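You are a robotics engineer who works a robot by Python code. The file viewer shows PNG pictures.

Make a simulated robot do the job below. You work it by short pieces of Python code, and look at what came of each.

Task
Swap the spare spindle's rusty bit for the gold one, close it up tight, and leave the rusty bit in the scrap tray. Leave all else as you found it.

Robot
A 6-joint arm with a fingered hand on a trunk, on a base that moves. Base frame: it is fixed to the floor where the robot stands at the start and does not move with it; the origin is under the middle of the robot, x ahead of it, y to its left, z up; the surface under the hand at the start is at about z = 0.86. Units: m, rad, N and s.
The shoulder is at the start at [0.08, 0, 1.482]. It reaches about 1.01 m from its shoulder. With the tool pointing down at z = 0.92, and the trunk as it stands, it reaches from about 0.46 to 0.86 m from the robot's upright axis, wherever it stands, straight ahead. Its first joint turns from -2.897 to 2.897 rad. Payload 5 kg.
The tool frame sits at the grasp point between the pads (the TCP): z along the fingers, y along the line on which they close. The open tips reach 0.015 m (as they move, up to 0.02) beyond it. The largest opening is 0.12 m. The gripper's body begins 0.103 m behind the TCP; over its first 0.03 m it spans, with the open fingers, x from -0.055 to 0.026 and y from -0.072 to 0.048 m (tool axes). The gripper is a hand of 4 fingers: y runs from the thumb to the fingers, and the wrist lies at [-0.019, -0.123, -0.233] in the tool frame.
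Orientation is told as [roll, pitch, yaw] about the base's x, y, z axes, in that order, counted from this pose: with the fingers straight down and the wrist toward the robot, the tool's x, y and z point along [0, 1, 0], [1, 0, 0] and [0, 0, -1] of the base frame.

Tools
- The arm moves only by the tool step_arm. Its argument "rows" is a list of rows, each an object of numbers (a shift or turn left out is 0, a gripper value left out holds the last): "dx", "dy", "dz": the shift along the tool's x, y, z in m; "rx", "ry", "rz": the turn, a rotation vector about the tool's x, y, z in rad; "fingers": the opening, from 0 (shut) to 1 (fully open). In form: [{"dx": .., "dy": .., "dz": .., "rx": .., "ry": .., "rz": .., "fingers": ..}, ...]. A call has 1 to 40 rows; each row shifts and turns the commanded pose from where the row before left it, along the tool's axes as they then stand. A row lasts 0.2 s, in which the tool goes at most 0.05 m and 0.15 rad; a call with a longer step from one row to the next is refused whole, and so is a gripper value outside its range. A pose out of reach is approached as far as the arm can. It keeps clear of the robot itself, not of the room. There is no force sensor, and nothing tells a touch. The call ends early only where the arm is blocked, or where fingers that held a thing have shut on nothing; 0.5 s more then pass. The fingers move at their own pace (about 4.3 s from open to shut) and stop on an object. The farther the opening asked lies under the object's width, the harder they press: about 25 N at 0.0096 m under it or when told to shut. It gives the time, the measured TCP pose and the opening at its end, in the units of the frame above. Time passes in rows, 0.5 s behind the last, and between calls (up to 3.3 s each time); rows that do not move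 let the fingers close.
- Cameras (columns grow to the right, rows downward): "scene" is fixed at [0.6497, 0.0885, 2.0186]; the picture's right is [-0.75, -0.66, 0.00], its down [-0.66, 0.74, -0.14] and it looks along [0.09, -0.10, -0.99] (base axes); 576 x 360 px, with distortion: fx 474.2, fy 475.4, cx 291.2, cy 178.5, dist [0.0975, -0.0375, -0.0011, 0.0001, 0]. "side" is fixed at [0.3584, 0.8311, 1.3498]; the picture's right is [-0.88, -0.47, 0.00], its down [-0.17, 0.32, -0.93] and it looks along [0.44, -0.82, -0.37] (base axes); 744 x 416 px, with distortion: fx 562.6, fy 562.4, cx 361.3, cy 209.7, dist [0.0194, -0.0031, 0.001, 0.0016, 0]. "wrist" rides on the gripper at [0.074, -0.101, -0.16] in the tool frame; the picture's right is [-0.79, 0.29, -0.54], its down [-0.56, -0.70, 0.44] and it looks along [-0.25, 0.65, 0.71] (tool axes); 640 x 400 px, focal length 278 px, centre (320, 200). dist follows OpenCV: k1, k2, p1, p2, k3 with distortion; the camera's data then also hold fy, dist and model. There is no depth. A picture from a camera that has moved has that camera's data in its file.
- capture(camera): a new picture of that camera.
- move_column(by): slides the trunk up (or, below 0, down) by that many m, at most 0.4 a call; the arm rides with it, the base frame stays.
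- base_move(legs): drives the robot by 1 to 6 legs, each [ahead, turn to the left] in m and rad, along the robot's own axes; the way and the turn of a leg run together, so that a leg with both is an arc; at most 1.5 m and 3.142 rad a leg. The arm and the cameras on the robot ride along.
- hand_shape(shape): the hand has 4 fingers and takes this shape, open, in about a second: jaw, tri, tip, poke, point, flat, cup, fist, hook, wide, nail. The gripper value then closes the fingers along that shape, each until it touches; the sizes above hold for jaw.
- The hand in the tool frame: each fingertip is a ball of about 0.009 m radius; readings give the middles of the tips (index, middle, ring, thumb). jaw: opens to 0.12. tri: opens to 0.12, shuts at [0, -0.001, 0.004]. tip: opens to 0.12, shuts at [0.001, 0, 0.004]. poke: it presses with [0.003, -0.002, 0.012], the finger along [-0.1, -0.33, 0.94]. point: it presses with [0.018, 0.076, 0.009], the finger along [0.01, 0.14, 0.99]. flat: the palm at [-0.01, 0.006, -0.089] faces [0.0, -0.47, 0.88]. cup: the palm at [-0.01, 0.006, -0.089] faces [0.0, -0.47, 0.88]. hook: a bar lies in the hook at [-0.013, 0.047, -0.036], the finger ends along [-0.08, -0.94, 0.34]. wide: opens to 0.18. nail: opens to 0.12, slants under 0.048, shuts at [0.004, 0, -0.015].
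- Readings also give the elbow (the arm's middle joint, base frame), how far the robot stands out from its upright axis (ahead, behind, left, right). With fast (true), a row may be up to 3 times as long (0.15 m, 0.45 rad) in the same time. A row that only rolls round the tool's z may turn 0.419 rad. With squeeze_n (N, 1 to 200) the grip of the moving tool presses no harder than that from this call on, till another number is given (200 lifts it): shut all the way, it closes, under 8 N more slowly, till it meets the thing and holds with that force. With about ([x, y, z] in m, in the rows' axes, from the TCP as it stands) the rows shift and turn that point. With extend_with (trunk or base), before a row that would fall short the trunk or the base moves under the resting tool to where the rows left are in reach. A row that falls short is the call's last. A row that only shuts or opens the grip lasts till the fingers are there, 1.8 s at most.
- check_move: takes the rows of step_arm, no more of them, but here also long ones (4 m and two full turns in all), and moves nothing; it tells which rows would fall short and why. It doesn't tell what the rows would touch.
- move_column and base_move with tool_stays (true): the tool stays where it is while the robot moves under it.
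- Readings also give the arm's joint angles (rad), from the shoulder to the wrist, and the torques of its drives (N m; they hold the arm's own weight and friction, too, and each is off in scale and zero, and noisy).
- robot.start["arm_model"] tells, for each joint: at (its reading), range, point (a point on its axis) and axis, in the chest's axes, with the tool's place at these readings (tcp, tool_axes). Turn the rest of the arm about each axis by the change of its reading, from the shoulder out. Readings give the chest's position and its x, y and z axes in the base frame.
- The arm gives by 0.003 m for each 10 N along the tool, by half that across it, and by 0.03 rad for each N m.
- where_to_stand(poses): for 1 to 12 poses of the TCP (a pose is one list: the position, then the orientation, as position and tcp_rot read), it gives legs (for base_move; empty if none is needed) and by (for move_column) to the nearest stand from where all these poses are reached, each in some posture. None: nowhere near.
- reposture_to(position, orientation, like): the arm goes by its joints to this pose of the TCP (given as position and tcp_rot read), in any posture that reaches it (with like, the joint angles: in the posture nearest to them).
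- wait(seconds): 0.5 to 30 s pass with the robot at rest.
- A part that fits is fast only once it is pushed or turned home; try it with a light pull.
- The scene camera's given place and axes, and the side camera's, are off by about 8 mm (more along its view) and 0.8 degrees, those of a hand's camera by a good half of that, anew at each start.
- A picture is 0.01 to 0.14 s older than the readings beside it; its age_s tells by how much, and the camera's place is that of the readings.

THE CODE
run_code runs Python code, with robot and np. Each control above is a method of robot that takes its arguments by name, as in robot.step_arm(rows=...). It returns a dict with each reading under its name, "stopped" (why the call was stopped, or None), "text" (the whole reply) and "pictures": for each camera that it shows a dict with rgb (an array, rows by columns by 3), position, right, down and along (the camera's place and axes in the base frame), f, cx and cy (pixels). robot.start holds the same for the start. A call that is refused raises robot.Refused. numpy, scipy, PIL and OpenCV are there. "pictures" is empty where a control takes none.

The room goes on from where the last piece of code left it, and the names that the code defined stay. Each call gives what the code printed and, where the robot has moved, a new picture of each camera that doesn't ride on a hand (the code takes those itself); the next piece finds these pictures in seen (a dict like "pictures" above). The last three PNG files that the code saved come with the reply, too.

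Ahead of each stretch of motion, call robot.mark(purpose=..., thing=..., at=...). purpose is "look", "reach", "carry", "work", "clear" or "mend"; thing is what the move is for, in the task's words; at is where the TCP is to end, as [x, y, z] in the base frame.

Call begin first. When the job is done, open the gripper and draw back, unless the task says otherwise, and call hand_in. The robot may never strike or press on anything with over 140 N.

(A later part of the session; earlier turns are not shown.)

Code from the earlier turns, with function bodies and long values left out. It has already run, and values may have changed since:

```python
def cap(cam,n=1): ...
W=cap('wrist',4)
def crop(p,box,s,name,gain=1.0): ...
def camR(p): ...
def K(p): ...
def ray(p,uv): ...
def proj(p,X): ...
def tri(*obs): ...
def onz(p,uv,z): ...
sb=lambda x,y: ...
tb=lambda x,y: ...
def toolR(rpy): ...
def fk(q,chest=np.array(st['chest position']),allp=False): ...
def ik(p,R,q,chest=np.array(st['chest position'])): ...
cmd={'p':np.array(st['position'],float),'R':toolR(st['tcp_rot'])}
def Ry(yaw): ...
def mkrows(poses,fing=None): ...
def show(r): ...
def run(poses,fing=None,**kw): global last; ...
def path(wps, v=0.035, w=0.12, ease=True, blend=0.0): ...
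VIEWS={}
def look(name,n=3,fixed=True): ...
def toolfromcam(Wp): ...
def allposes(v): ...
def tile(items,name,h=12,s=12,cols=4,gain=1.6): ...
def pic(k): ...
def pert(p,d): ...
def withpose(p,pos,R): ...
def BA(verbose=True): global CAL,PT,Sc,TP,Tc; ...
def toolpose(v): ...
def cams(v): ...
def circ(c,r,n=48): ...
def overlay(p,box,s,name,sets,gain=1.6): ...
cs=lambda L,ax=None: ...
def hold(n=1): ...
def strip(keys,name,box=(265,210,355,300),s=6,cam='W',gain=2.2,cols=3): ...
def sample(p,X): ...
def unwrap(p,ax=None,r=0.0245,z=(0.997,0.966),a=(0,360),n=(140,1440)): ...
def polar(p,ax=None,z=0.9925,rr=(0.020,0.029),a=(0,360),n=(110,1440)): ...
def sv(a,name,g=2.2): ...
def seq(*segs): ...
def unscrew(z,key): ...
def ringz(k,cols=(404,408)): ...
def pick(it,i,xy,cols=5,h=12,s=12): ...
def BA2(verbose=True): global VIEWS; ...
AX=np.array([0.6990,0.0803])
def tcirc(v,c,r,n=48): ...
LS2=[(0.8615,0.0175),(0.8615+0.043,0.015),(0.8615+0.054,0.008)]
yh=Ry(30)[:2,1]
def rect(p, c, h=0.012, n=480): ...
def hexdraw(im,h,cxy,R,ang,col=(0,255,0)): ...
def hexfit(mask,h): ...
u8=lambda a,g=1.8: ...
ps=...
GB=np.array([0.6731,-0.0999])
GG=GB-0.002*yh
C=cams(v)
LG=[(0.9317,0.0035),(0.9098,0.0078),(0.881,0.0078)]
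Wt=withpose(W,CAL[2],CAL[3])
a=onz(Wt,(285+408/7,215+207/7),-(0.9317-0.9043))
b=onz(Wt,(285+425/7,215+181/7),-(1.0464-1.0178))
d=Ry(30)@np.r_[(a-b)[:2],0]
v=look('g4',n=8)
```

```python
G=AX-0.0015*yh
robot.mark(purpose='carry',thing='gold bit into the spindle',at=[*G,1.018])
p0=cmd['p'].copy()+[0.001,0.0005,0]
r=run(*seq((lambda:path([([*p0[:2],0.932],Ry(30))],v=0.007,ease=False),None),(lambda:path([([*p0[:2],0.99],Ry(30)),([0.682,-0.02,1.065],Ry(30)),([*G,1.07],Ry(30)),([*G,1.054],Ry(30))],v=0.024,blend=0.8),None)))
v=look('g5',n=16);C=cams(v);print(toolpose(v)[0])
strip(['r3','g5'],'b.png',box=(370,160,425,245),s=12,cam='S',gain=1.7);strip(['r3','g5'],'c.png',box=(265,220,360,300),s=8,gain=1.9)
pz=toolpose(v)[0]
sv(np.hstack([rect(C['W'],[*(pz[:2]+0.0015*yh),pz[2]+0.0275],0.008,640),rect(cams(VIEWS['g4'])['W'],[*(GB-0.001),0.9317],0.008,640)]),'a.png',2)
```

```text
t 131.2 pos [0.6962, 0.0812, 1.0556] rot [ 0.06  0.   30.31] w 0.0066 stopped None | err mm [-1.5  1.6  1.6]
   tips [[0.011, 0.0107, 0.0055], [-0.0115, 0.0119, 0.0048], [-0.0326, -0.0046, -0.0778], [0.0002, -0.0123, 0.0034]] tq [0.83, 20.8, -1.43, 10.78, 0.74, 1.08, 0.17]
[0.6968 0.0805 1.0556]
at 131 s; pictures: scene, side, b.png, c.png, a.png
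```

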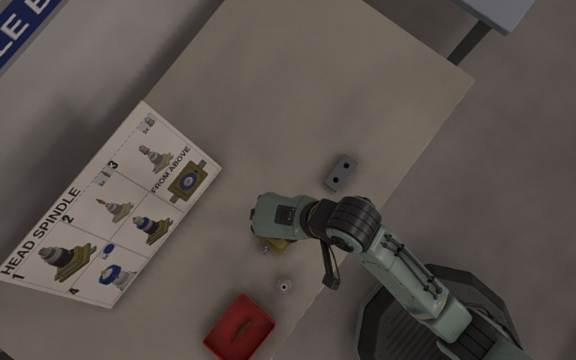

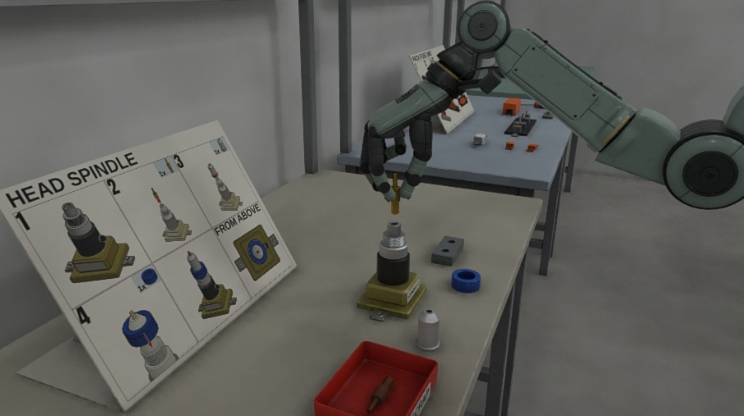

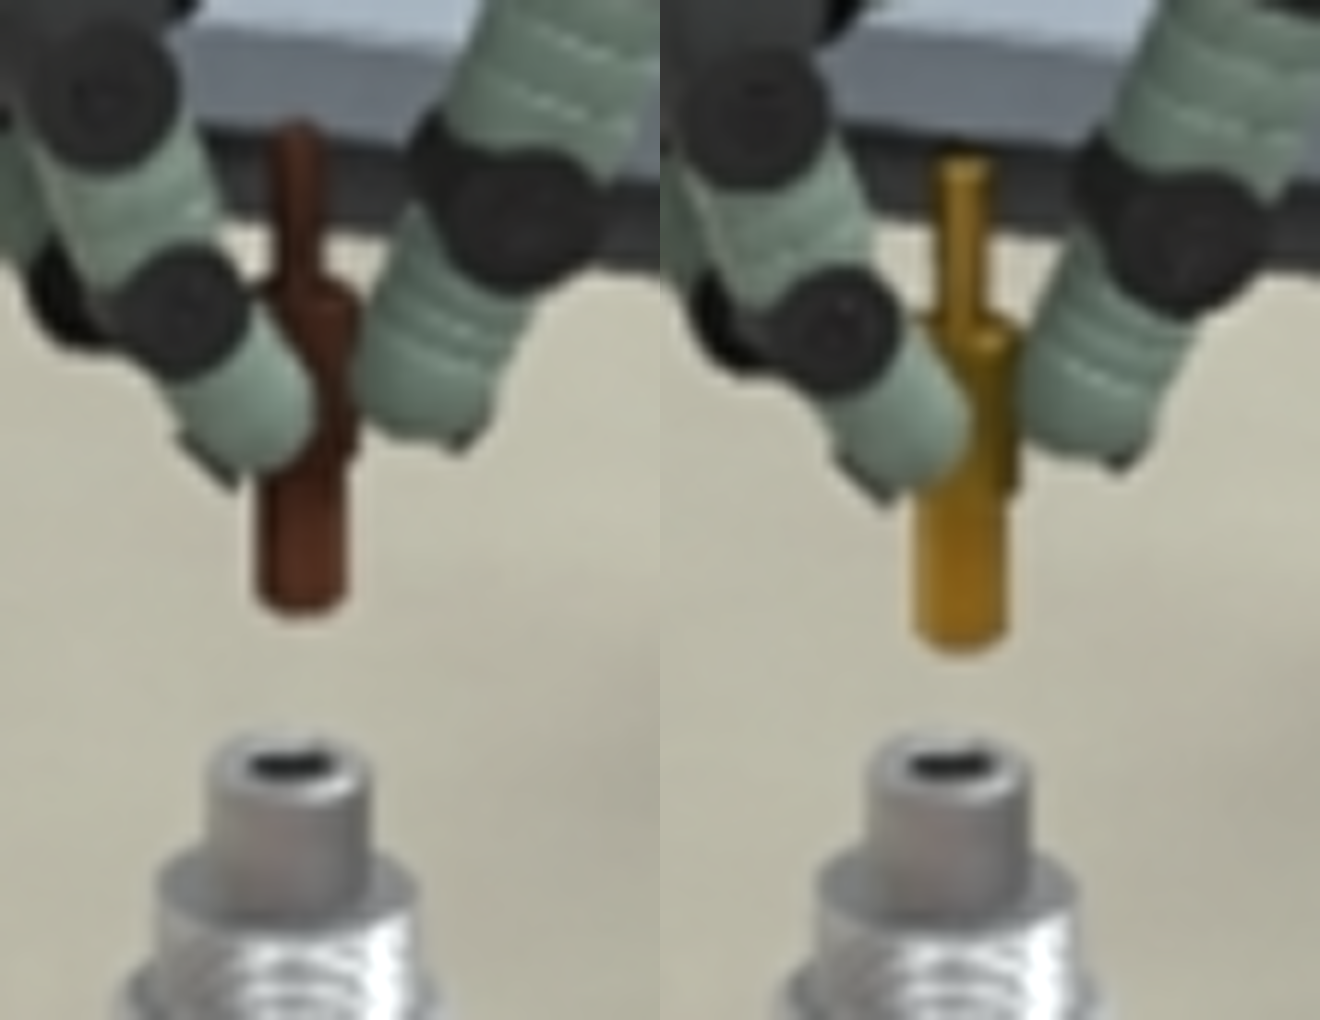

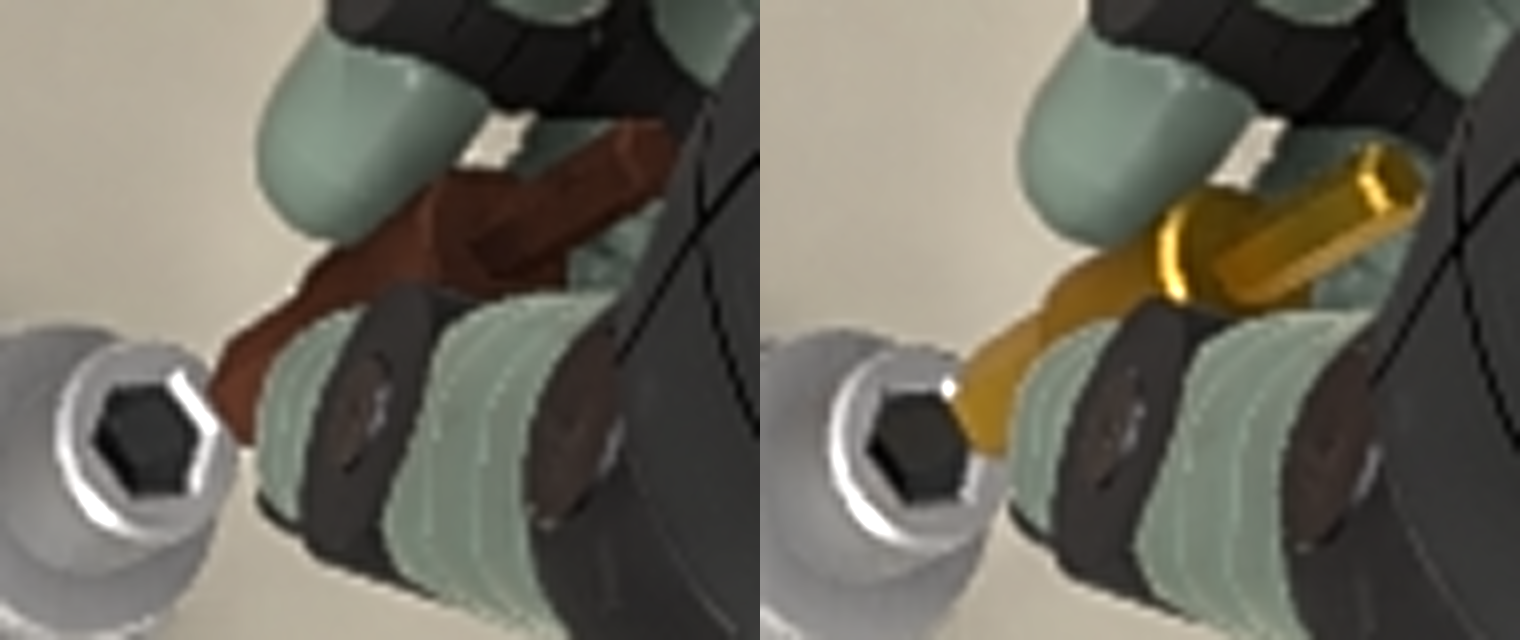

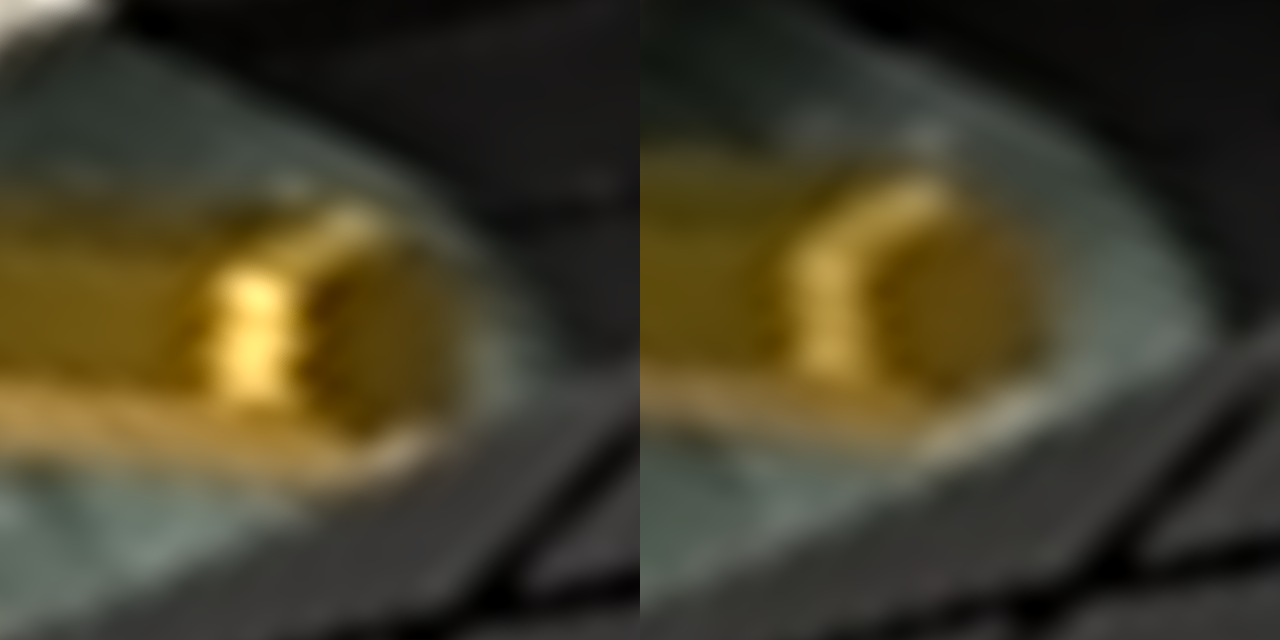

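```python
def hexpts(c,R,ang,m=5):
    V=np.array([[c[0]+R*np.cos(np.radians(ang+60*k)),c[1]+R*np.sin(np.radians(ang+60*k)),c[2]] for k in range(7)])
    return np.vstack([np.linspace(V[k],V[k+1],m,endpoint=False) for k in range(6)])
a=rect(C['W'],[*AX,0.9975]);fa=hexfit(a.mean(2)<50,0.012);print('socket',fa)
SK=AX+fa[0]
sets=[hexpts([*SK,0.9975],0.00665,35),hexpts([*SK,1.0165],0.0062,35),circ([*SK,0.999],0.0105),circ([*SK,1.061],0.0078),hexpts([*SK,1.083],0.0035,35)]
overlay(C['W'],(265,220,360,300),12,'a.png',sets,gain=1.9)
sets=[hexpts([*AX,0.9975],0.00665,35),hexpts([*AX,1.0165],0.0062,35),circ([*AX,0.999],0.0105),circ([*AX,1.061],0.0078),hexpts([*AX,1.083],0.0035,35)]
overlay(C['S'],(375,165,415,235),16,'b.png',sets)
```

```text
socket (array([ 0.0006, -0.0001]), np.float64(0.006733177088608815), np.float64(33.67360291409742), np.float64(0.18884818555765057))
at 131 s; pictures: a.png, b.png
```

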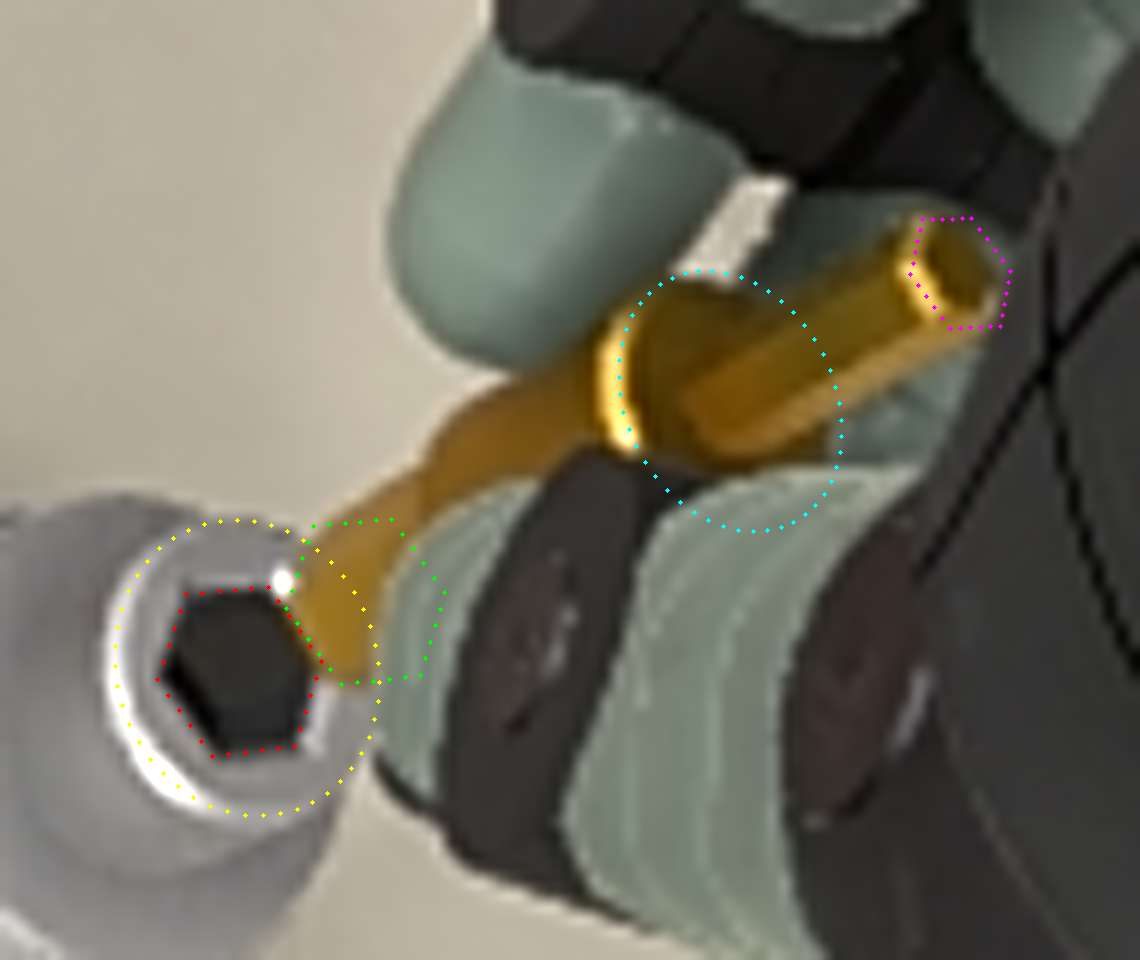

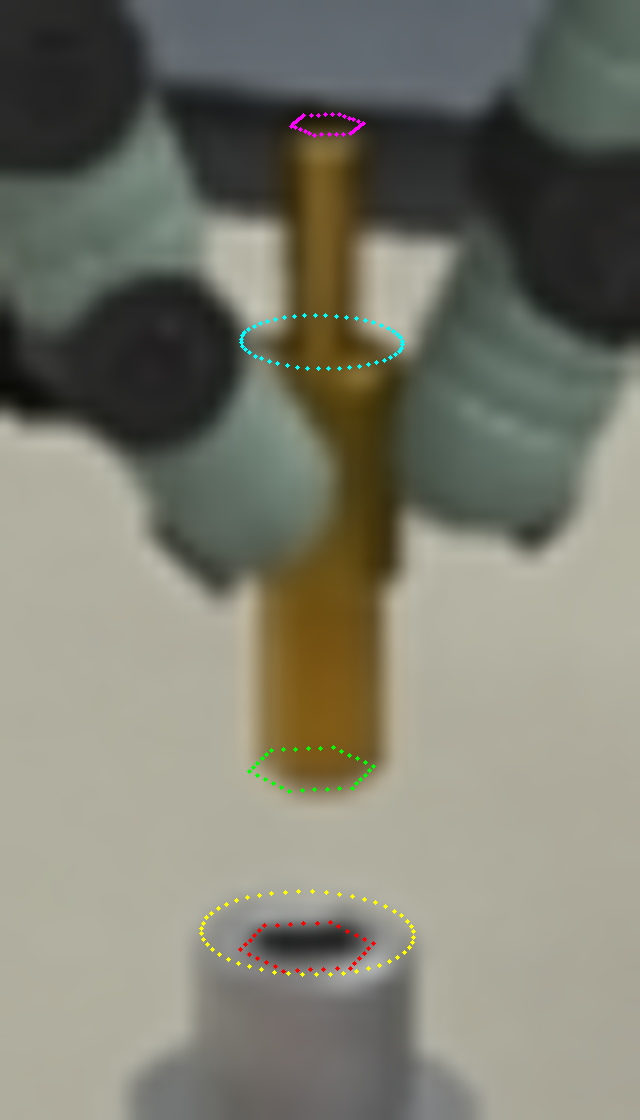

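```python
def check_bit(key,bot=0.0391):
    v=look(key,n=8);C=cams(v);pz=toolpose(v)[0];print(pz)
    zb=pz[2]-bot
    sets=[hexpts([*AX,0.9975],0.00665,35),hexpts([*AX,zb],0.0062,35),circ([*AX,0.999],0.0105),circ([*AX,zb+0.0435],0.0078),hexpts([*AX,zb+0.0655],0.0035,35),circ([*AX,0.969],0.022)]
    overlay(C['W'],(255,220,360,305),11,'a.png',sets,gain=1.9);overlay(C['S'],(375,170,415,240),16,'b.png',sets)
    return v
r=run(path([([G[0]+0.0009,G[1]+0.0002,1.0398],Ry(31))],v=0.006))
v=check_bit('g6')
```

```text
t 132.4 pos [0.6986, 0.0794, 1.0389] rot [-0.11  0.   31.23] w 0.0066 stopped None | err mm [-0.  -0.4 -0.9]
   tips [[0.0106, 0.0115, 0.0047], [-0.0115, 0.0119, 0.0048], [-0.0326, -0.0046, -0.0778], [0.0004, -0.0141, 0.0032]] tq [0.19, 20.05, -0.66, 10.75, 0.77, 1.1, 0.33]
[0.6983 0.0786 1.0387]
at 132 s; pictures: scene, side, a.png, b.png
```

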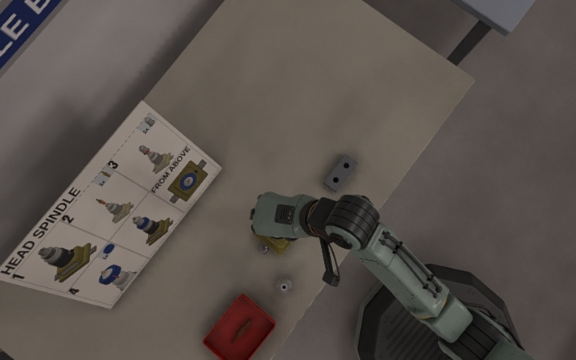

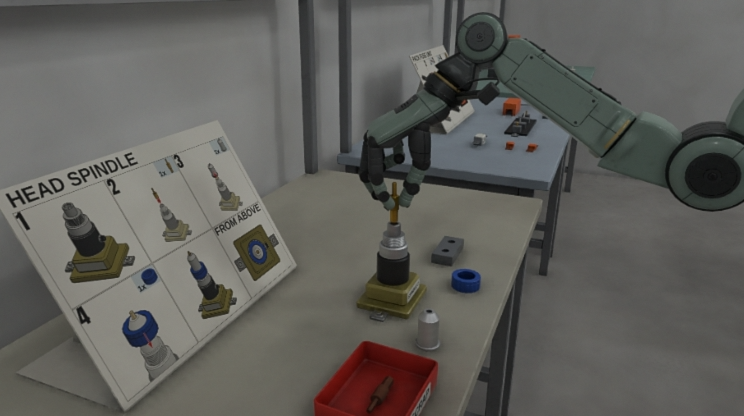

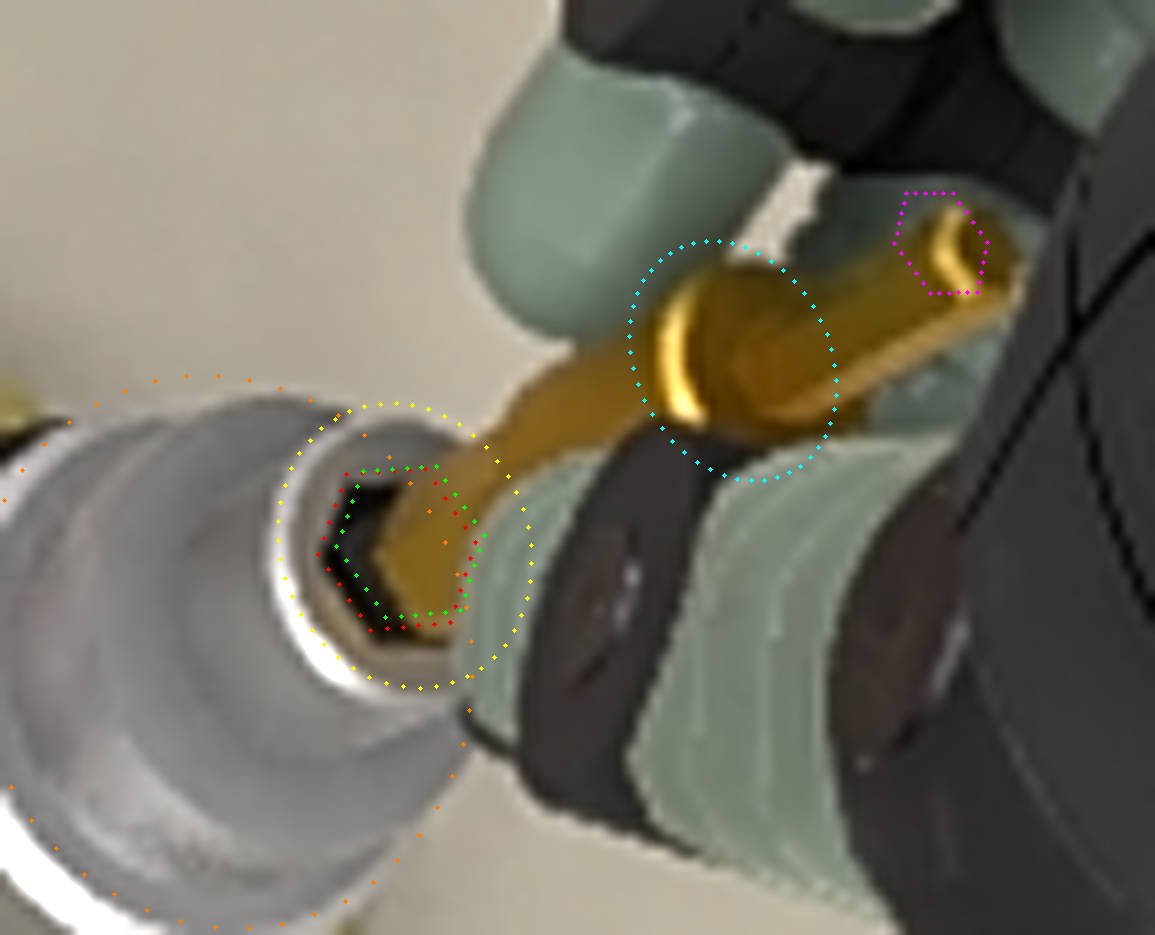

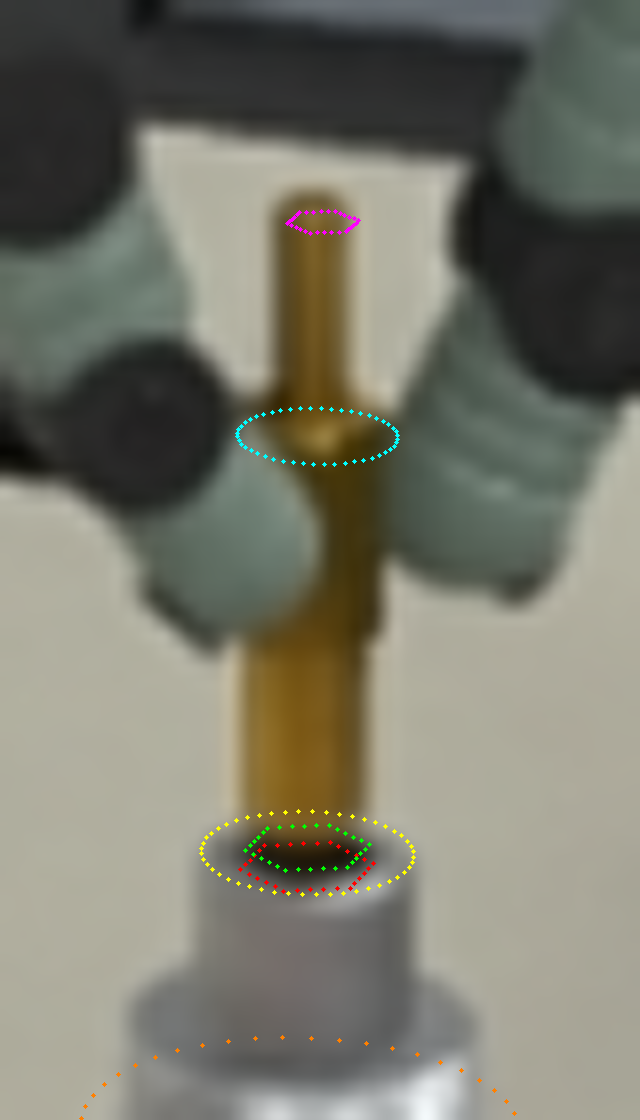

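```python
GI=np.array([G[0]+0.0002,G[1]+0.0012])
r=run(*seq((lambda:path([([*GI,1.0392],Ry(31))]),None),(lambda:path([([*GI,1.032],Ry(31))],v=0.0015,ease=False),None)))
v=check_bit('g7')
```

```text
t 133.9 pos [0.6962, 0.0809, 1.0305] rot [-0.11 -0.06 31.23] w 0.0067 stopped None | err mm [-1.7  0.1 -1.5]
   tips [[0.0112, 0.0091, 0.0039], [-0.0115, 0.0119, 0.0048], [-0.0326, -0.0046, -0.0778], [-0.0002, -0.0127, 0.0028]] tq [-0.29, 19.43, -0.96, 9.95, 0.63, 0.83, 0.24]
[0.6963 0.0803 1.0315]
at 134 s; pictures: scene, side, a.png, b.png
```

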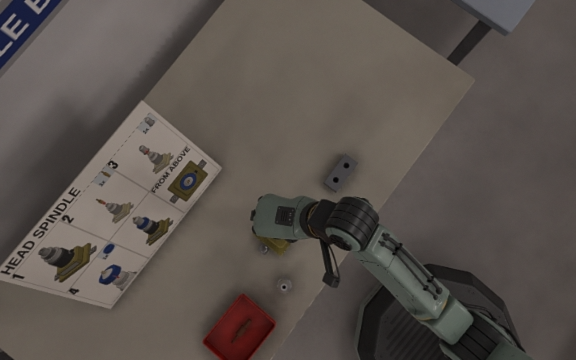

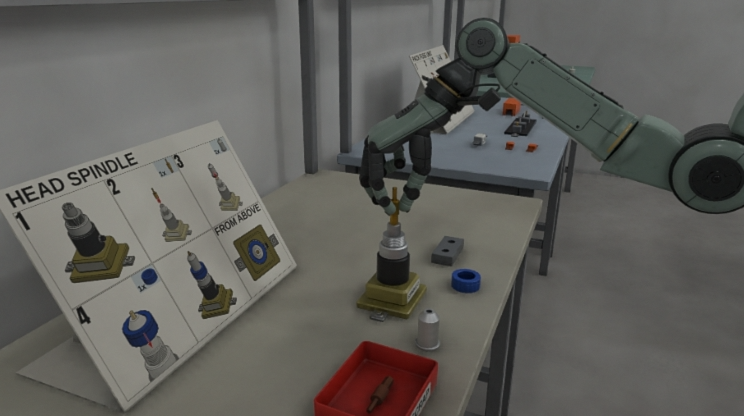

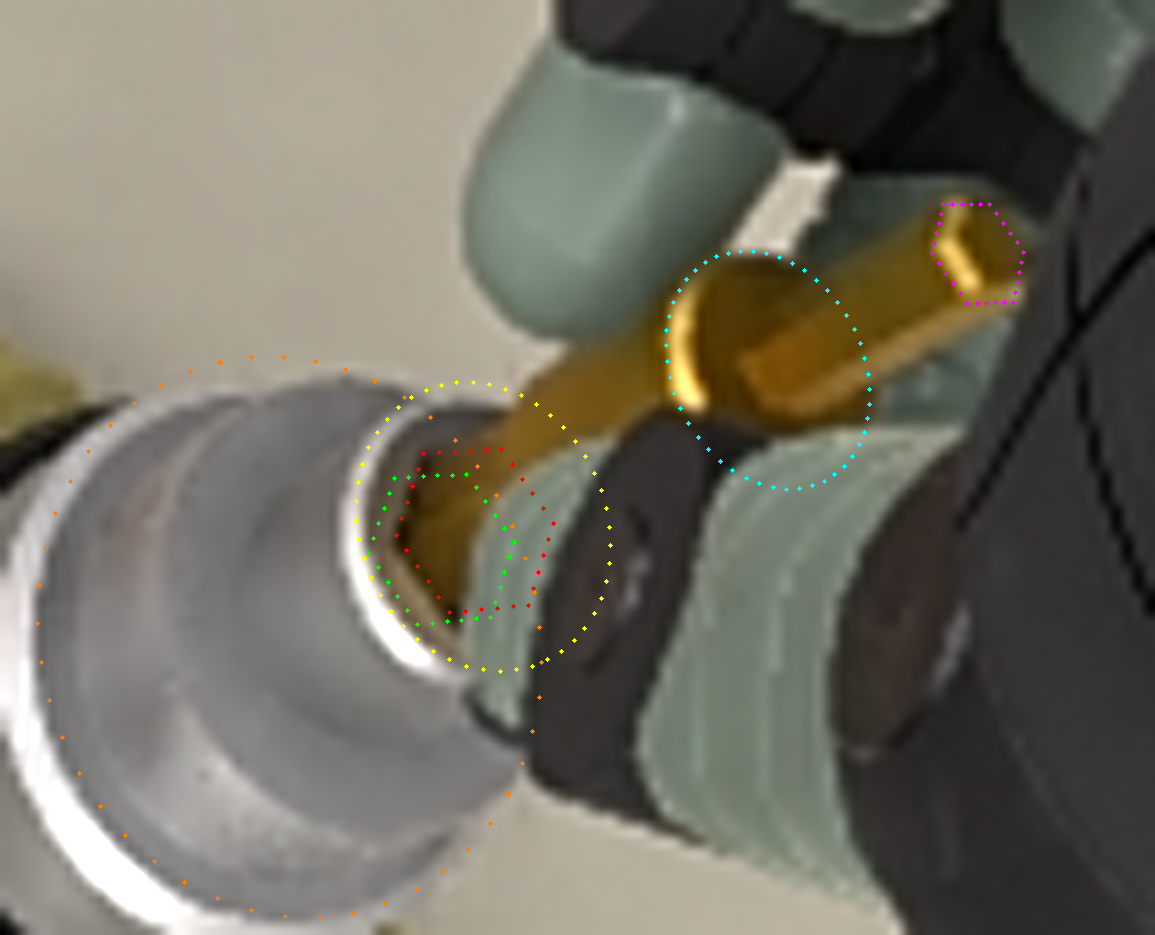

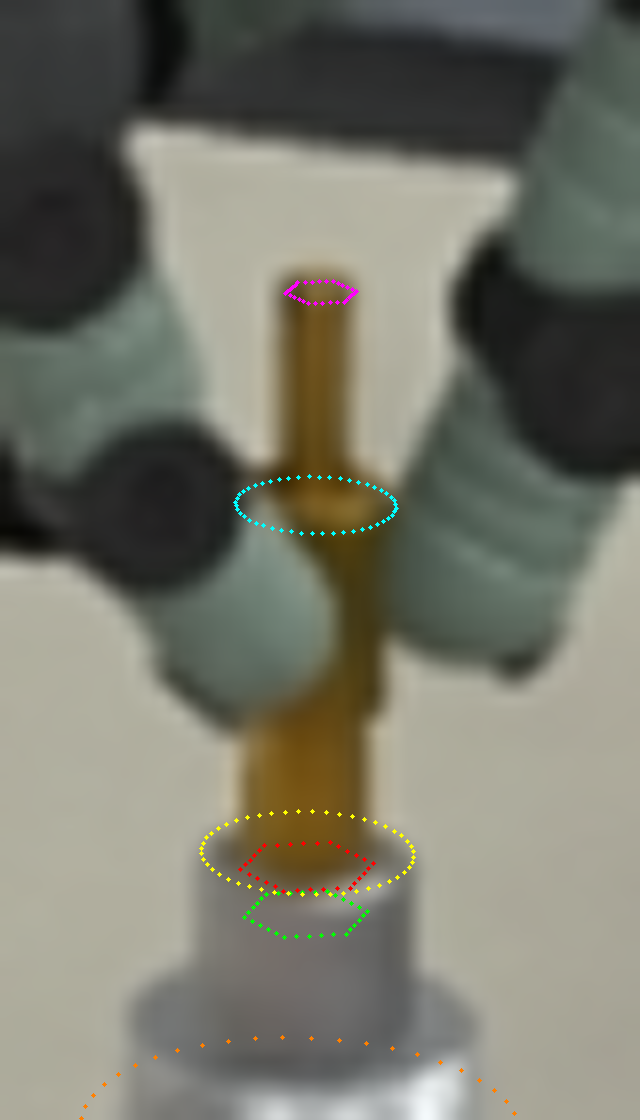

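```python
robot.mark(purpose='work',thing='gold bit: press home in the socket',at=[*GI,1.018])
r=run(path([([*GI,1.0155],Ry(31))],v=0.003))
v=look('g8',n=6);strip(['r2','g8'],'b.png',box=(370,180,425,250),s=13,cam='S',gain=1.7);strip(['r2','g8'],'c.png',box=(265,220,360,300),s=8,gain=1.9)
```

```text
t 135.3 pos [0.6961, 0.0806, 1.0183] rot [-0.11 -0.17 31.11] w 0.0073 stopped None | err mm [-1.8 -0.1  2.8]
   tips [[0.0112, 0.0091, 0.0039], [-0.0125, 0.0123, 0.0036], [-0.0326, -0.0046, -0.0778], [-0.0002, -0.0127, 0.0028]] tq [-0.94, 15.68, -0.87, 8.18, 0.75, 0.01, 0.27]
at 135 s; pictures: scene, side, b.png, c.png
```

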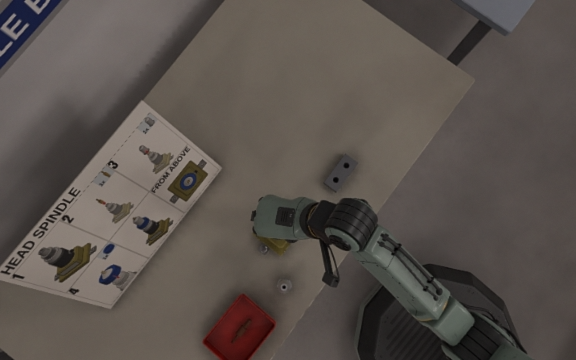

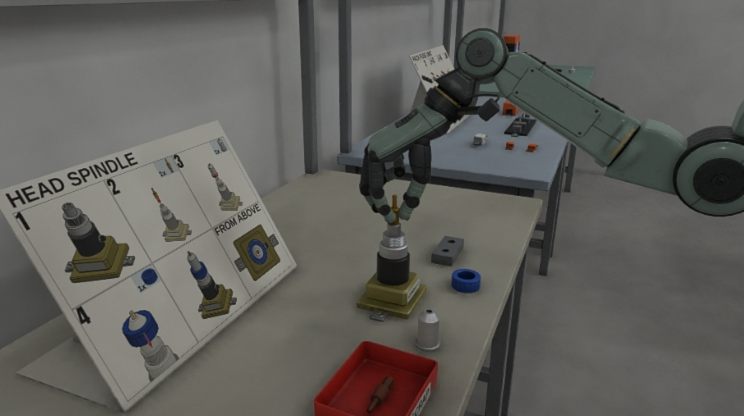

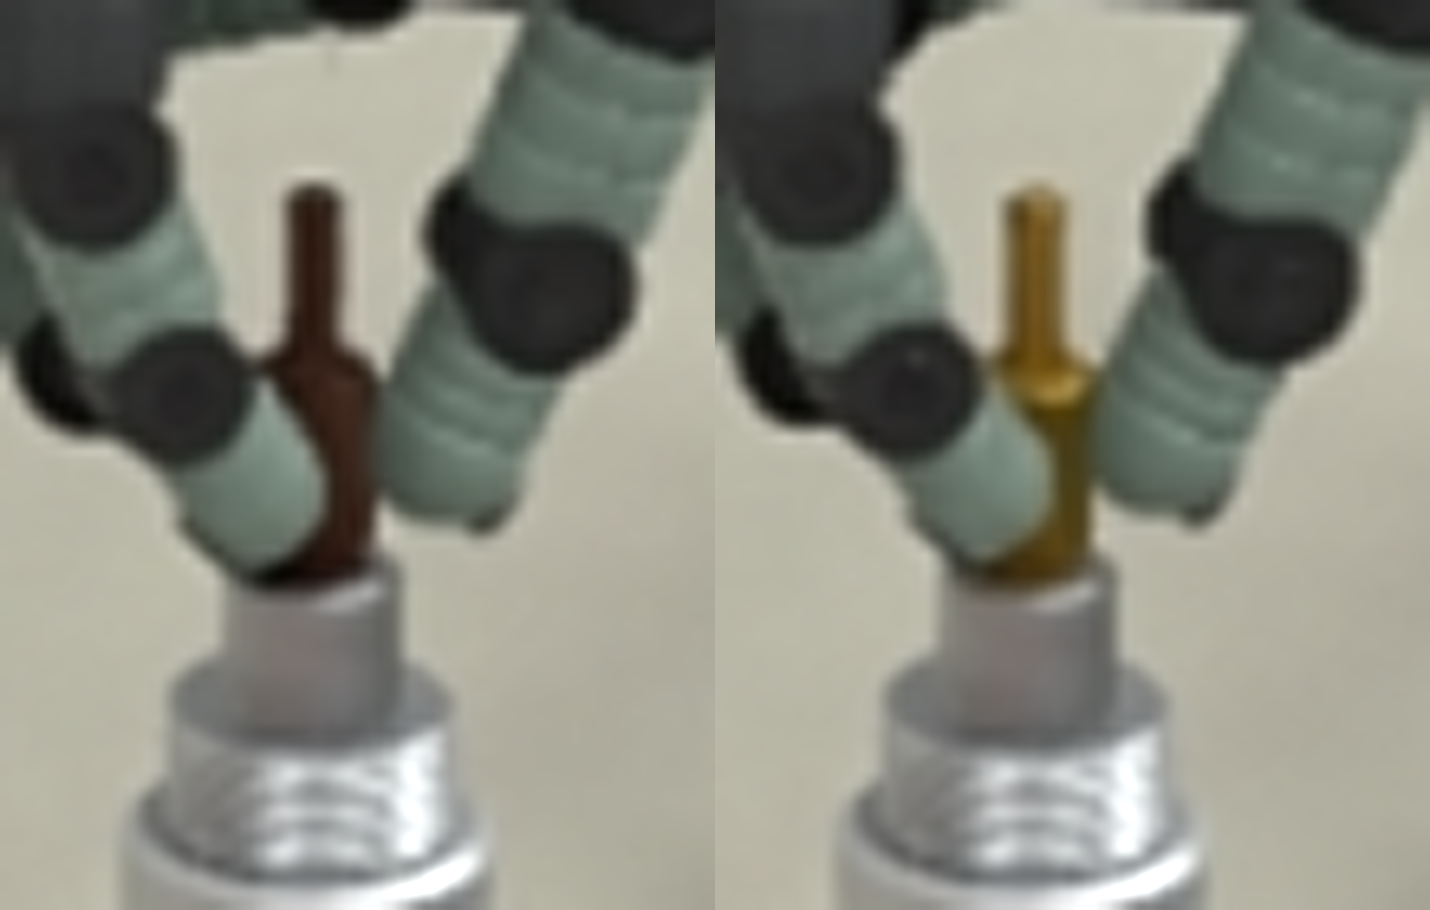

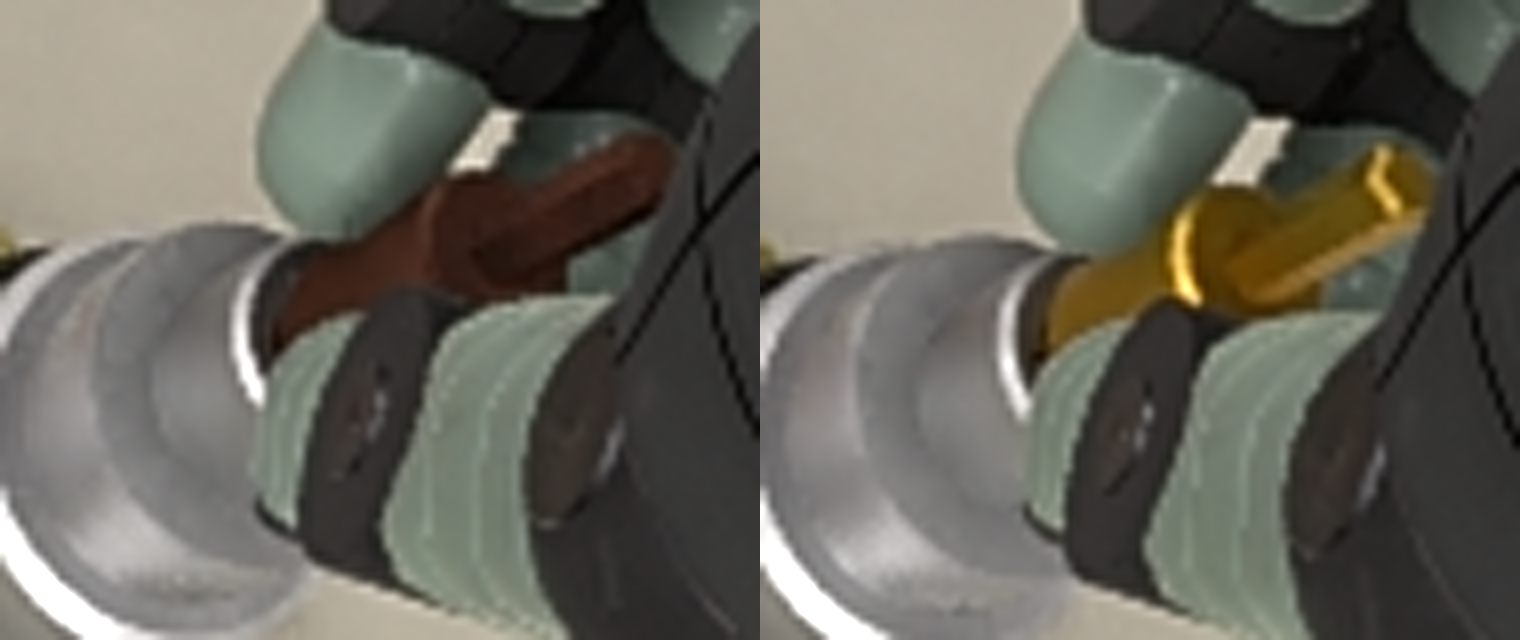

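```python
SP2=onz(cams(VIEWS['s5'])['W'],(220+603/8,230+302/8),0.9155)[:2];print(SP2)
SP2=0.6*SP2+0.4*np.array([0.5998,0.1712])
robot.mark(purpose='clear',thing='gold bit',at=[*GI,1.08])
r=run(*seq((lambda:path([([*GI,1.0175],Ry(31))]),0.1),(lambda:hold(1),0.3),(lambda:path([([*GI,1.075],Ry(30))],v=0.02),0.42)))
v=look('g9');strip(['s4','g9'],'b.png',box=(370,180,425,250),s=13,cam='S',gain=1.7)
SG=SP2-0.0008*yh
robot.mark(purpose='reach',thing='nose sleeve',at=[*SG,0.8965])
r=run(path([([0.69,0.088,1.088],Ry(30)),([0.615,0.158,1.08],Ry(30)),([*SG,1.01],Ry(30)),([*SG,0.93],Ry(30)),([*SG,0.8965],Ry(30))],v=0.025,blend=0.8)))
v=look('s6');C=cams(v);print(toolpose(v)[0])
strip(['s2','s4','s6'],'c.png',box=(270,215,360,305),s=6,gain=1.7)
overlay(C['W'],(260,210,360,310),9,'a.png',cs(LS2,SP2))
```

```text
Traceback (most recent call last):
  File "code48", line 9
    r=run(path([([0.69,0.088,1.088],Ry(30)),([0.615,0.158,1.08],Ry(30)),([*SG,1.01],Ry(30)),([*SG,0.93],Ry(30)),([*SG,0.8965],Ry(30))],v=0.025,blend=0.8)))
                                                                                                                                                          ^
SyntaxError: unmatched ')'
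at 135 s; pictures: none, as the robot has not moved
```

```python
SP2=onz(cams(VIEWS['s5'])['W'],(220+603/8,230+302/8),0.9155)[:2];print(SP2)
SP2=0.6*SP2+0.4*np.array([0.5998,0.1712])
robot.mark(purpose='clear',thing='gold bit',at=[*GI,1.075])
r=run(*seq((lambda:path([([*GI,1.0175],Ry(31))]),0.1),(lambda:hold(1),0.3),(lambda:path([([*GI,1.075],Ry(30))],v=0.02),0.42)))
v=look('g9');strip(['s4','g9'],'b.png',box=(370,180,425,250),s=13,cam='S',gain=1.7)
SG=SP2-0.0008*yh
robot.mark(purpose='reach',thing='nose sleeve',at=[*SG,0.8965])
r=run(path([([0.69,0.088,1.085],Ry(30)),([0.615,0.158,1.08],Ry(30)),([*SG,1.01],Ry(30)),([*SG,0.8965],Ry(30))],v=0.025,blend=0.8))
v=look('s6');C=cams(v);print(toolpose(v)[0])
strip(['s2','s4','s6'],'c.png',box=(270,215,360,305),s=6,gain=1.7)
overlay(C['W'],(260,210,360,310),9,'a.png',cs(LS2,SP2))
```

```text
[0.5998 0.1717]
t 138.2 pos [0.6999, 0.0822, 1.075] rot [-0.23 -0.17 30.14] w 0.0503 stopped None | err mm [2.  1.4 0. ]
   tips [[0.0113, 0.0339, 0.0051], [-0.011, 0.0333, 0.0056], [-0.033, -0.0077, -0.0656], [0.0008, -0.0354, 0.0032]] tq [0.36, 20.53, -1.09, 10.19, 0.49, 1.07, 0.24]
t 141.2 pos [0.5963, 0.1694, 0.8974] rot [-0.17  0.06 30.19] w 0.0503 stopped None | err mm [-2.8 -1.7  0.9]
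   tips [[0.0113, 0.0339, 0.0051], [-0.011, 0.0333, 0.0056], [-0.033, -0.0077, -0.0656], [0.0008, -0.0354, 0.0032]] tq [0.46, 13.78, -1.08, 11.42, 0.57, 1.02, 0.18]
[0.5976 0.1689 0.8972]
at 141 s; pictures: scene, side, b.png, c.png, a.png
```

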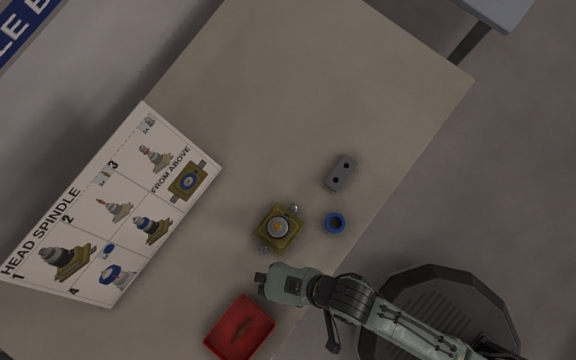

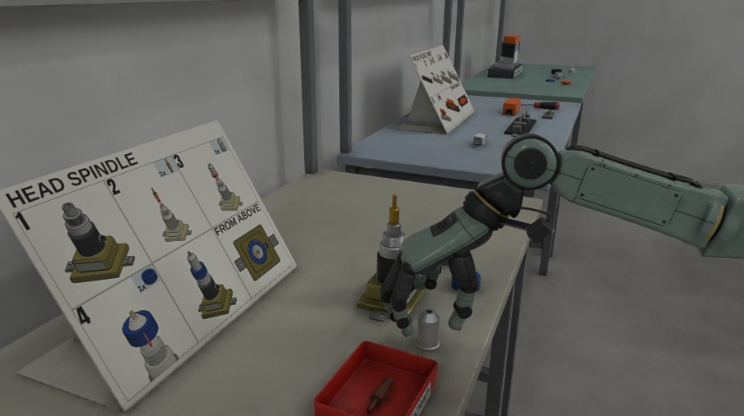

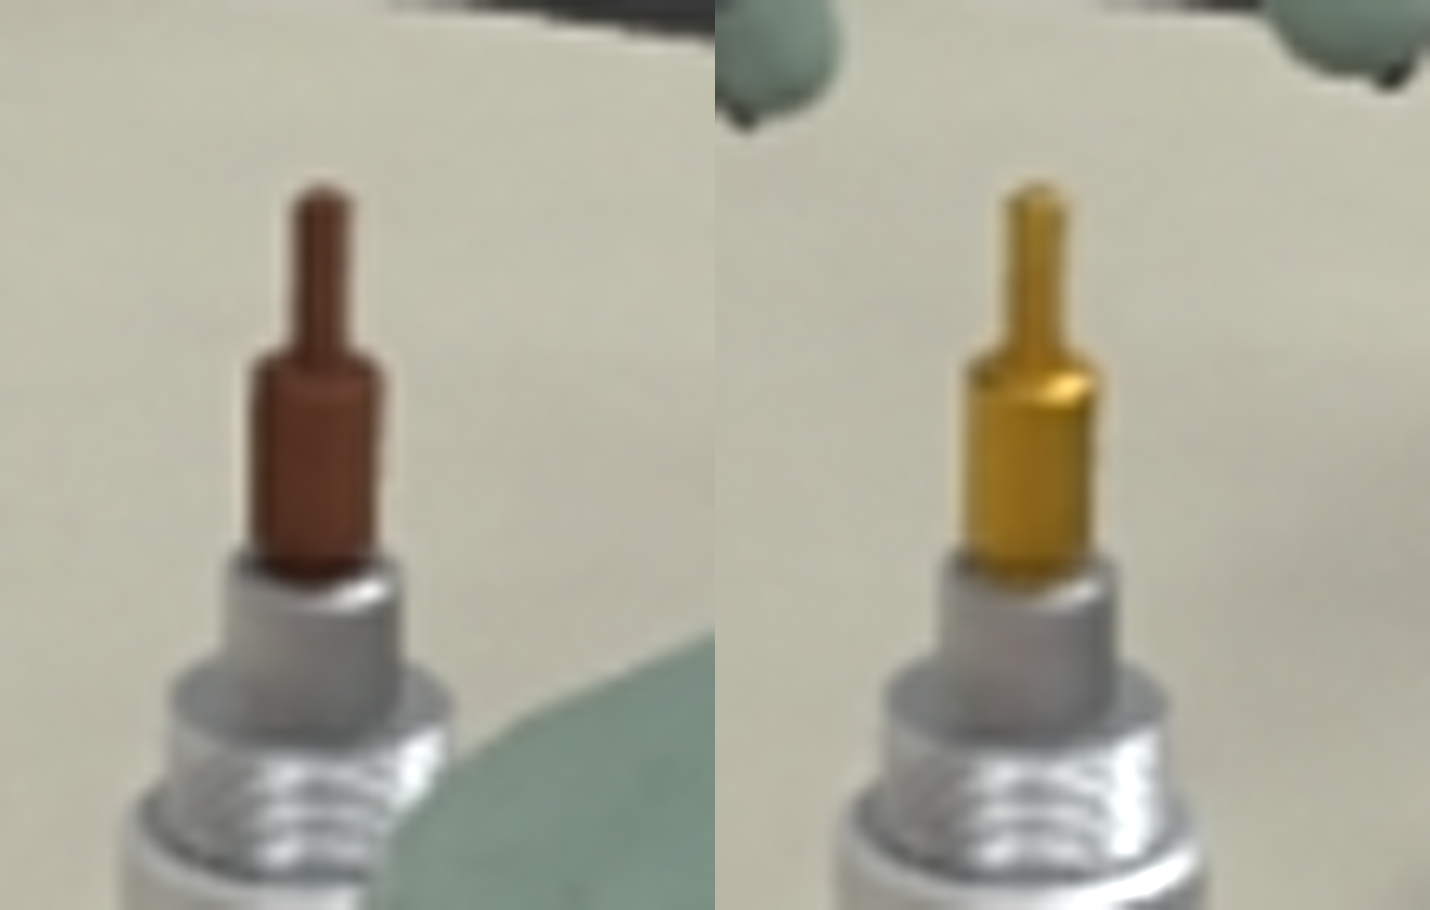

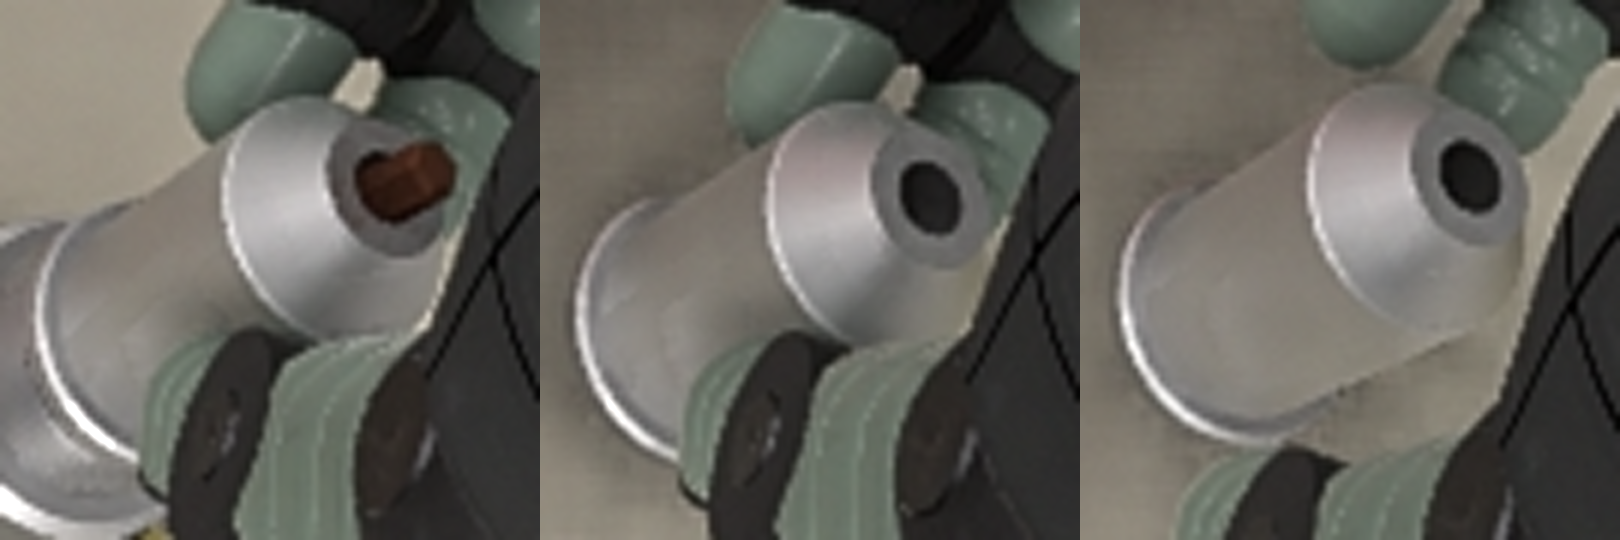

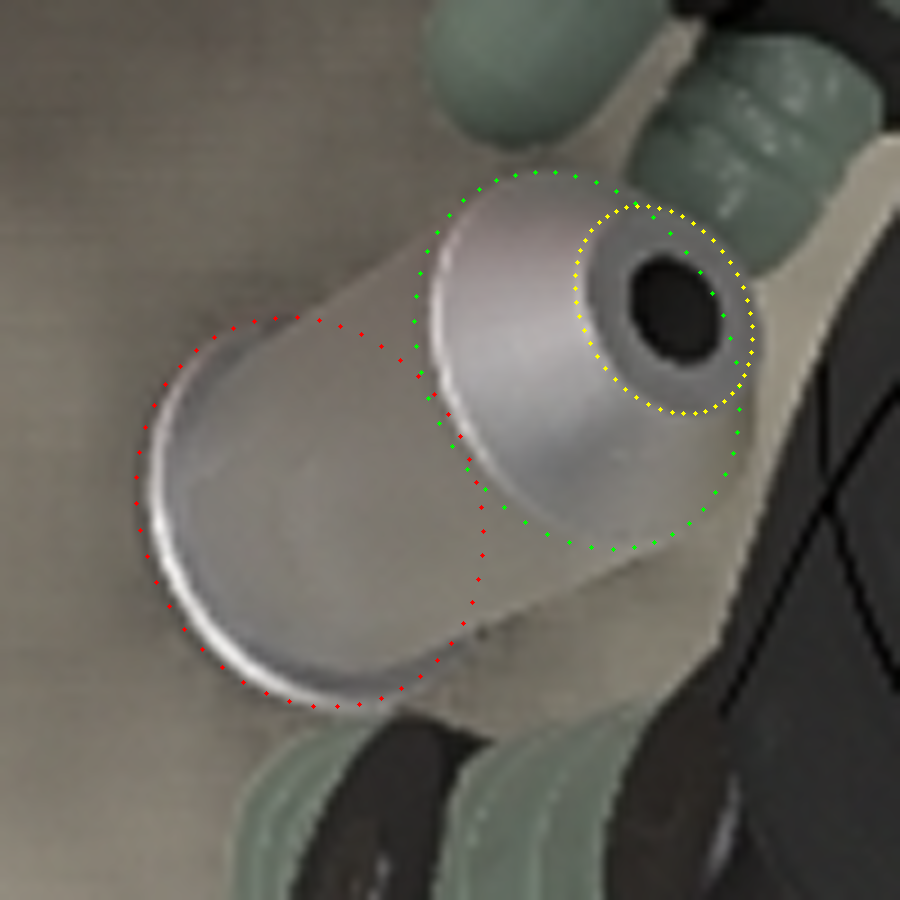

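```python
a=onz(Wt,(270+391/6,215+177/6),-(0.9155-0.8972));print(a)
d=Ry(30)@np.r_[a[:2]-[-0.0005,0.0003],0];print(d)
r=run(*seq((lambda:path([(cmd['p']+0.6*d,Ry(30))]),0.33),(lambda:hold(1),0.0)),squeeze_n=12)
v=look('s7')
if 0.02<r['width']<0.028:
    robot.mark(purpose='carry',thing='nose sleeve back over the gold bit',at=[*AX,1.019])
    r=run(path([([*cmd['p'][:2],1.02],Ry(30)),([0.615,0.158,1.10],Ry(30)),([*AX,1.105],Ry(30)),([*AX,1.092],Ry(30))],v=0.025,blend=0.7))
    v=look('s8',n=6);C=cams(v);pz=toolpose(v)[0];print(pz)
    zb=pz[2]-0.0357
    sets=cs([(zb,0.0175),(zb+0.043,0.015),(zb+0.054,0.008),(0.999,0.0105),(0.984,0.017)])
    overlay(C['W'],(225,215,360,335),8,'a.png',sets);overlay(C['S'],(365,140,425,245),11,'b.png',sets)
```

```text
[ 0.0002  0.0035 -0.0183]
[0.0024 0.0022 0.    ]
t 143.3 pos [0.5977, 0.1695, 0.8979] rot [-0.17  0.06 30.19] w 0.0222 stopped None | err mm [-2.8 -2.9  1.4]
   tips [[0.0121, 0.018, 0.0045], [-0.0112, 0.0167, 0.0037], [-0.0329, -0.0074, -0.0704], [0.0003, -0.0231, 0.0026]] tq [0.72, 14.12, -0.85, 11.39, 0.53, 1.11, 0.09]
t 146.8 pos [0.6962, 0.0808, 1.0932] rot [-0.17  0.06 30.19] w 0.0215 stopped None | err mm [-2.8  0.5  1.2]
   tips [[0.0121, 0.018, 0.0045], [-0.0112, 0.0167, 0.0037], [-0.0327, -0.0051, -0.0779], [0.0003, -0.0231, 0.0026]] tq [-0.07, 20.3, -0.93, 10.06, 0.52, 1.09, 0.26]
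[0.6973 0.0806 1.0925]
at 147 s; pictures: scene, side, a.png, b.png
```

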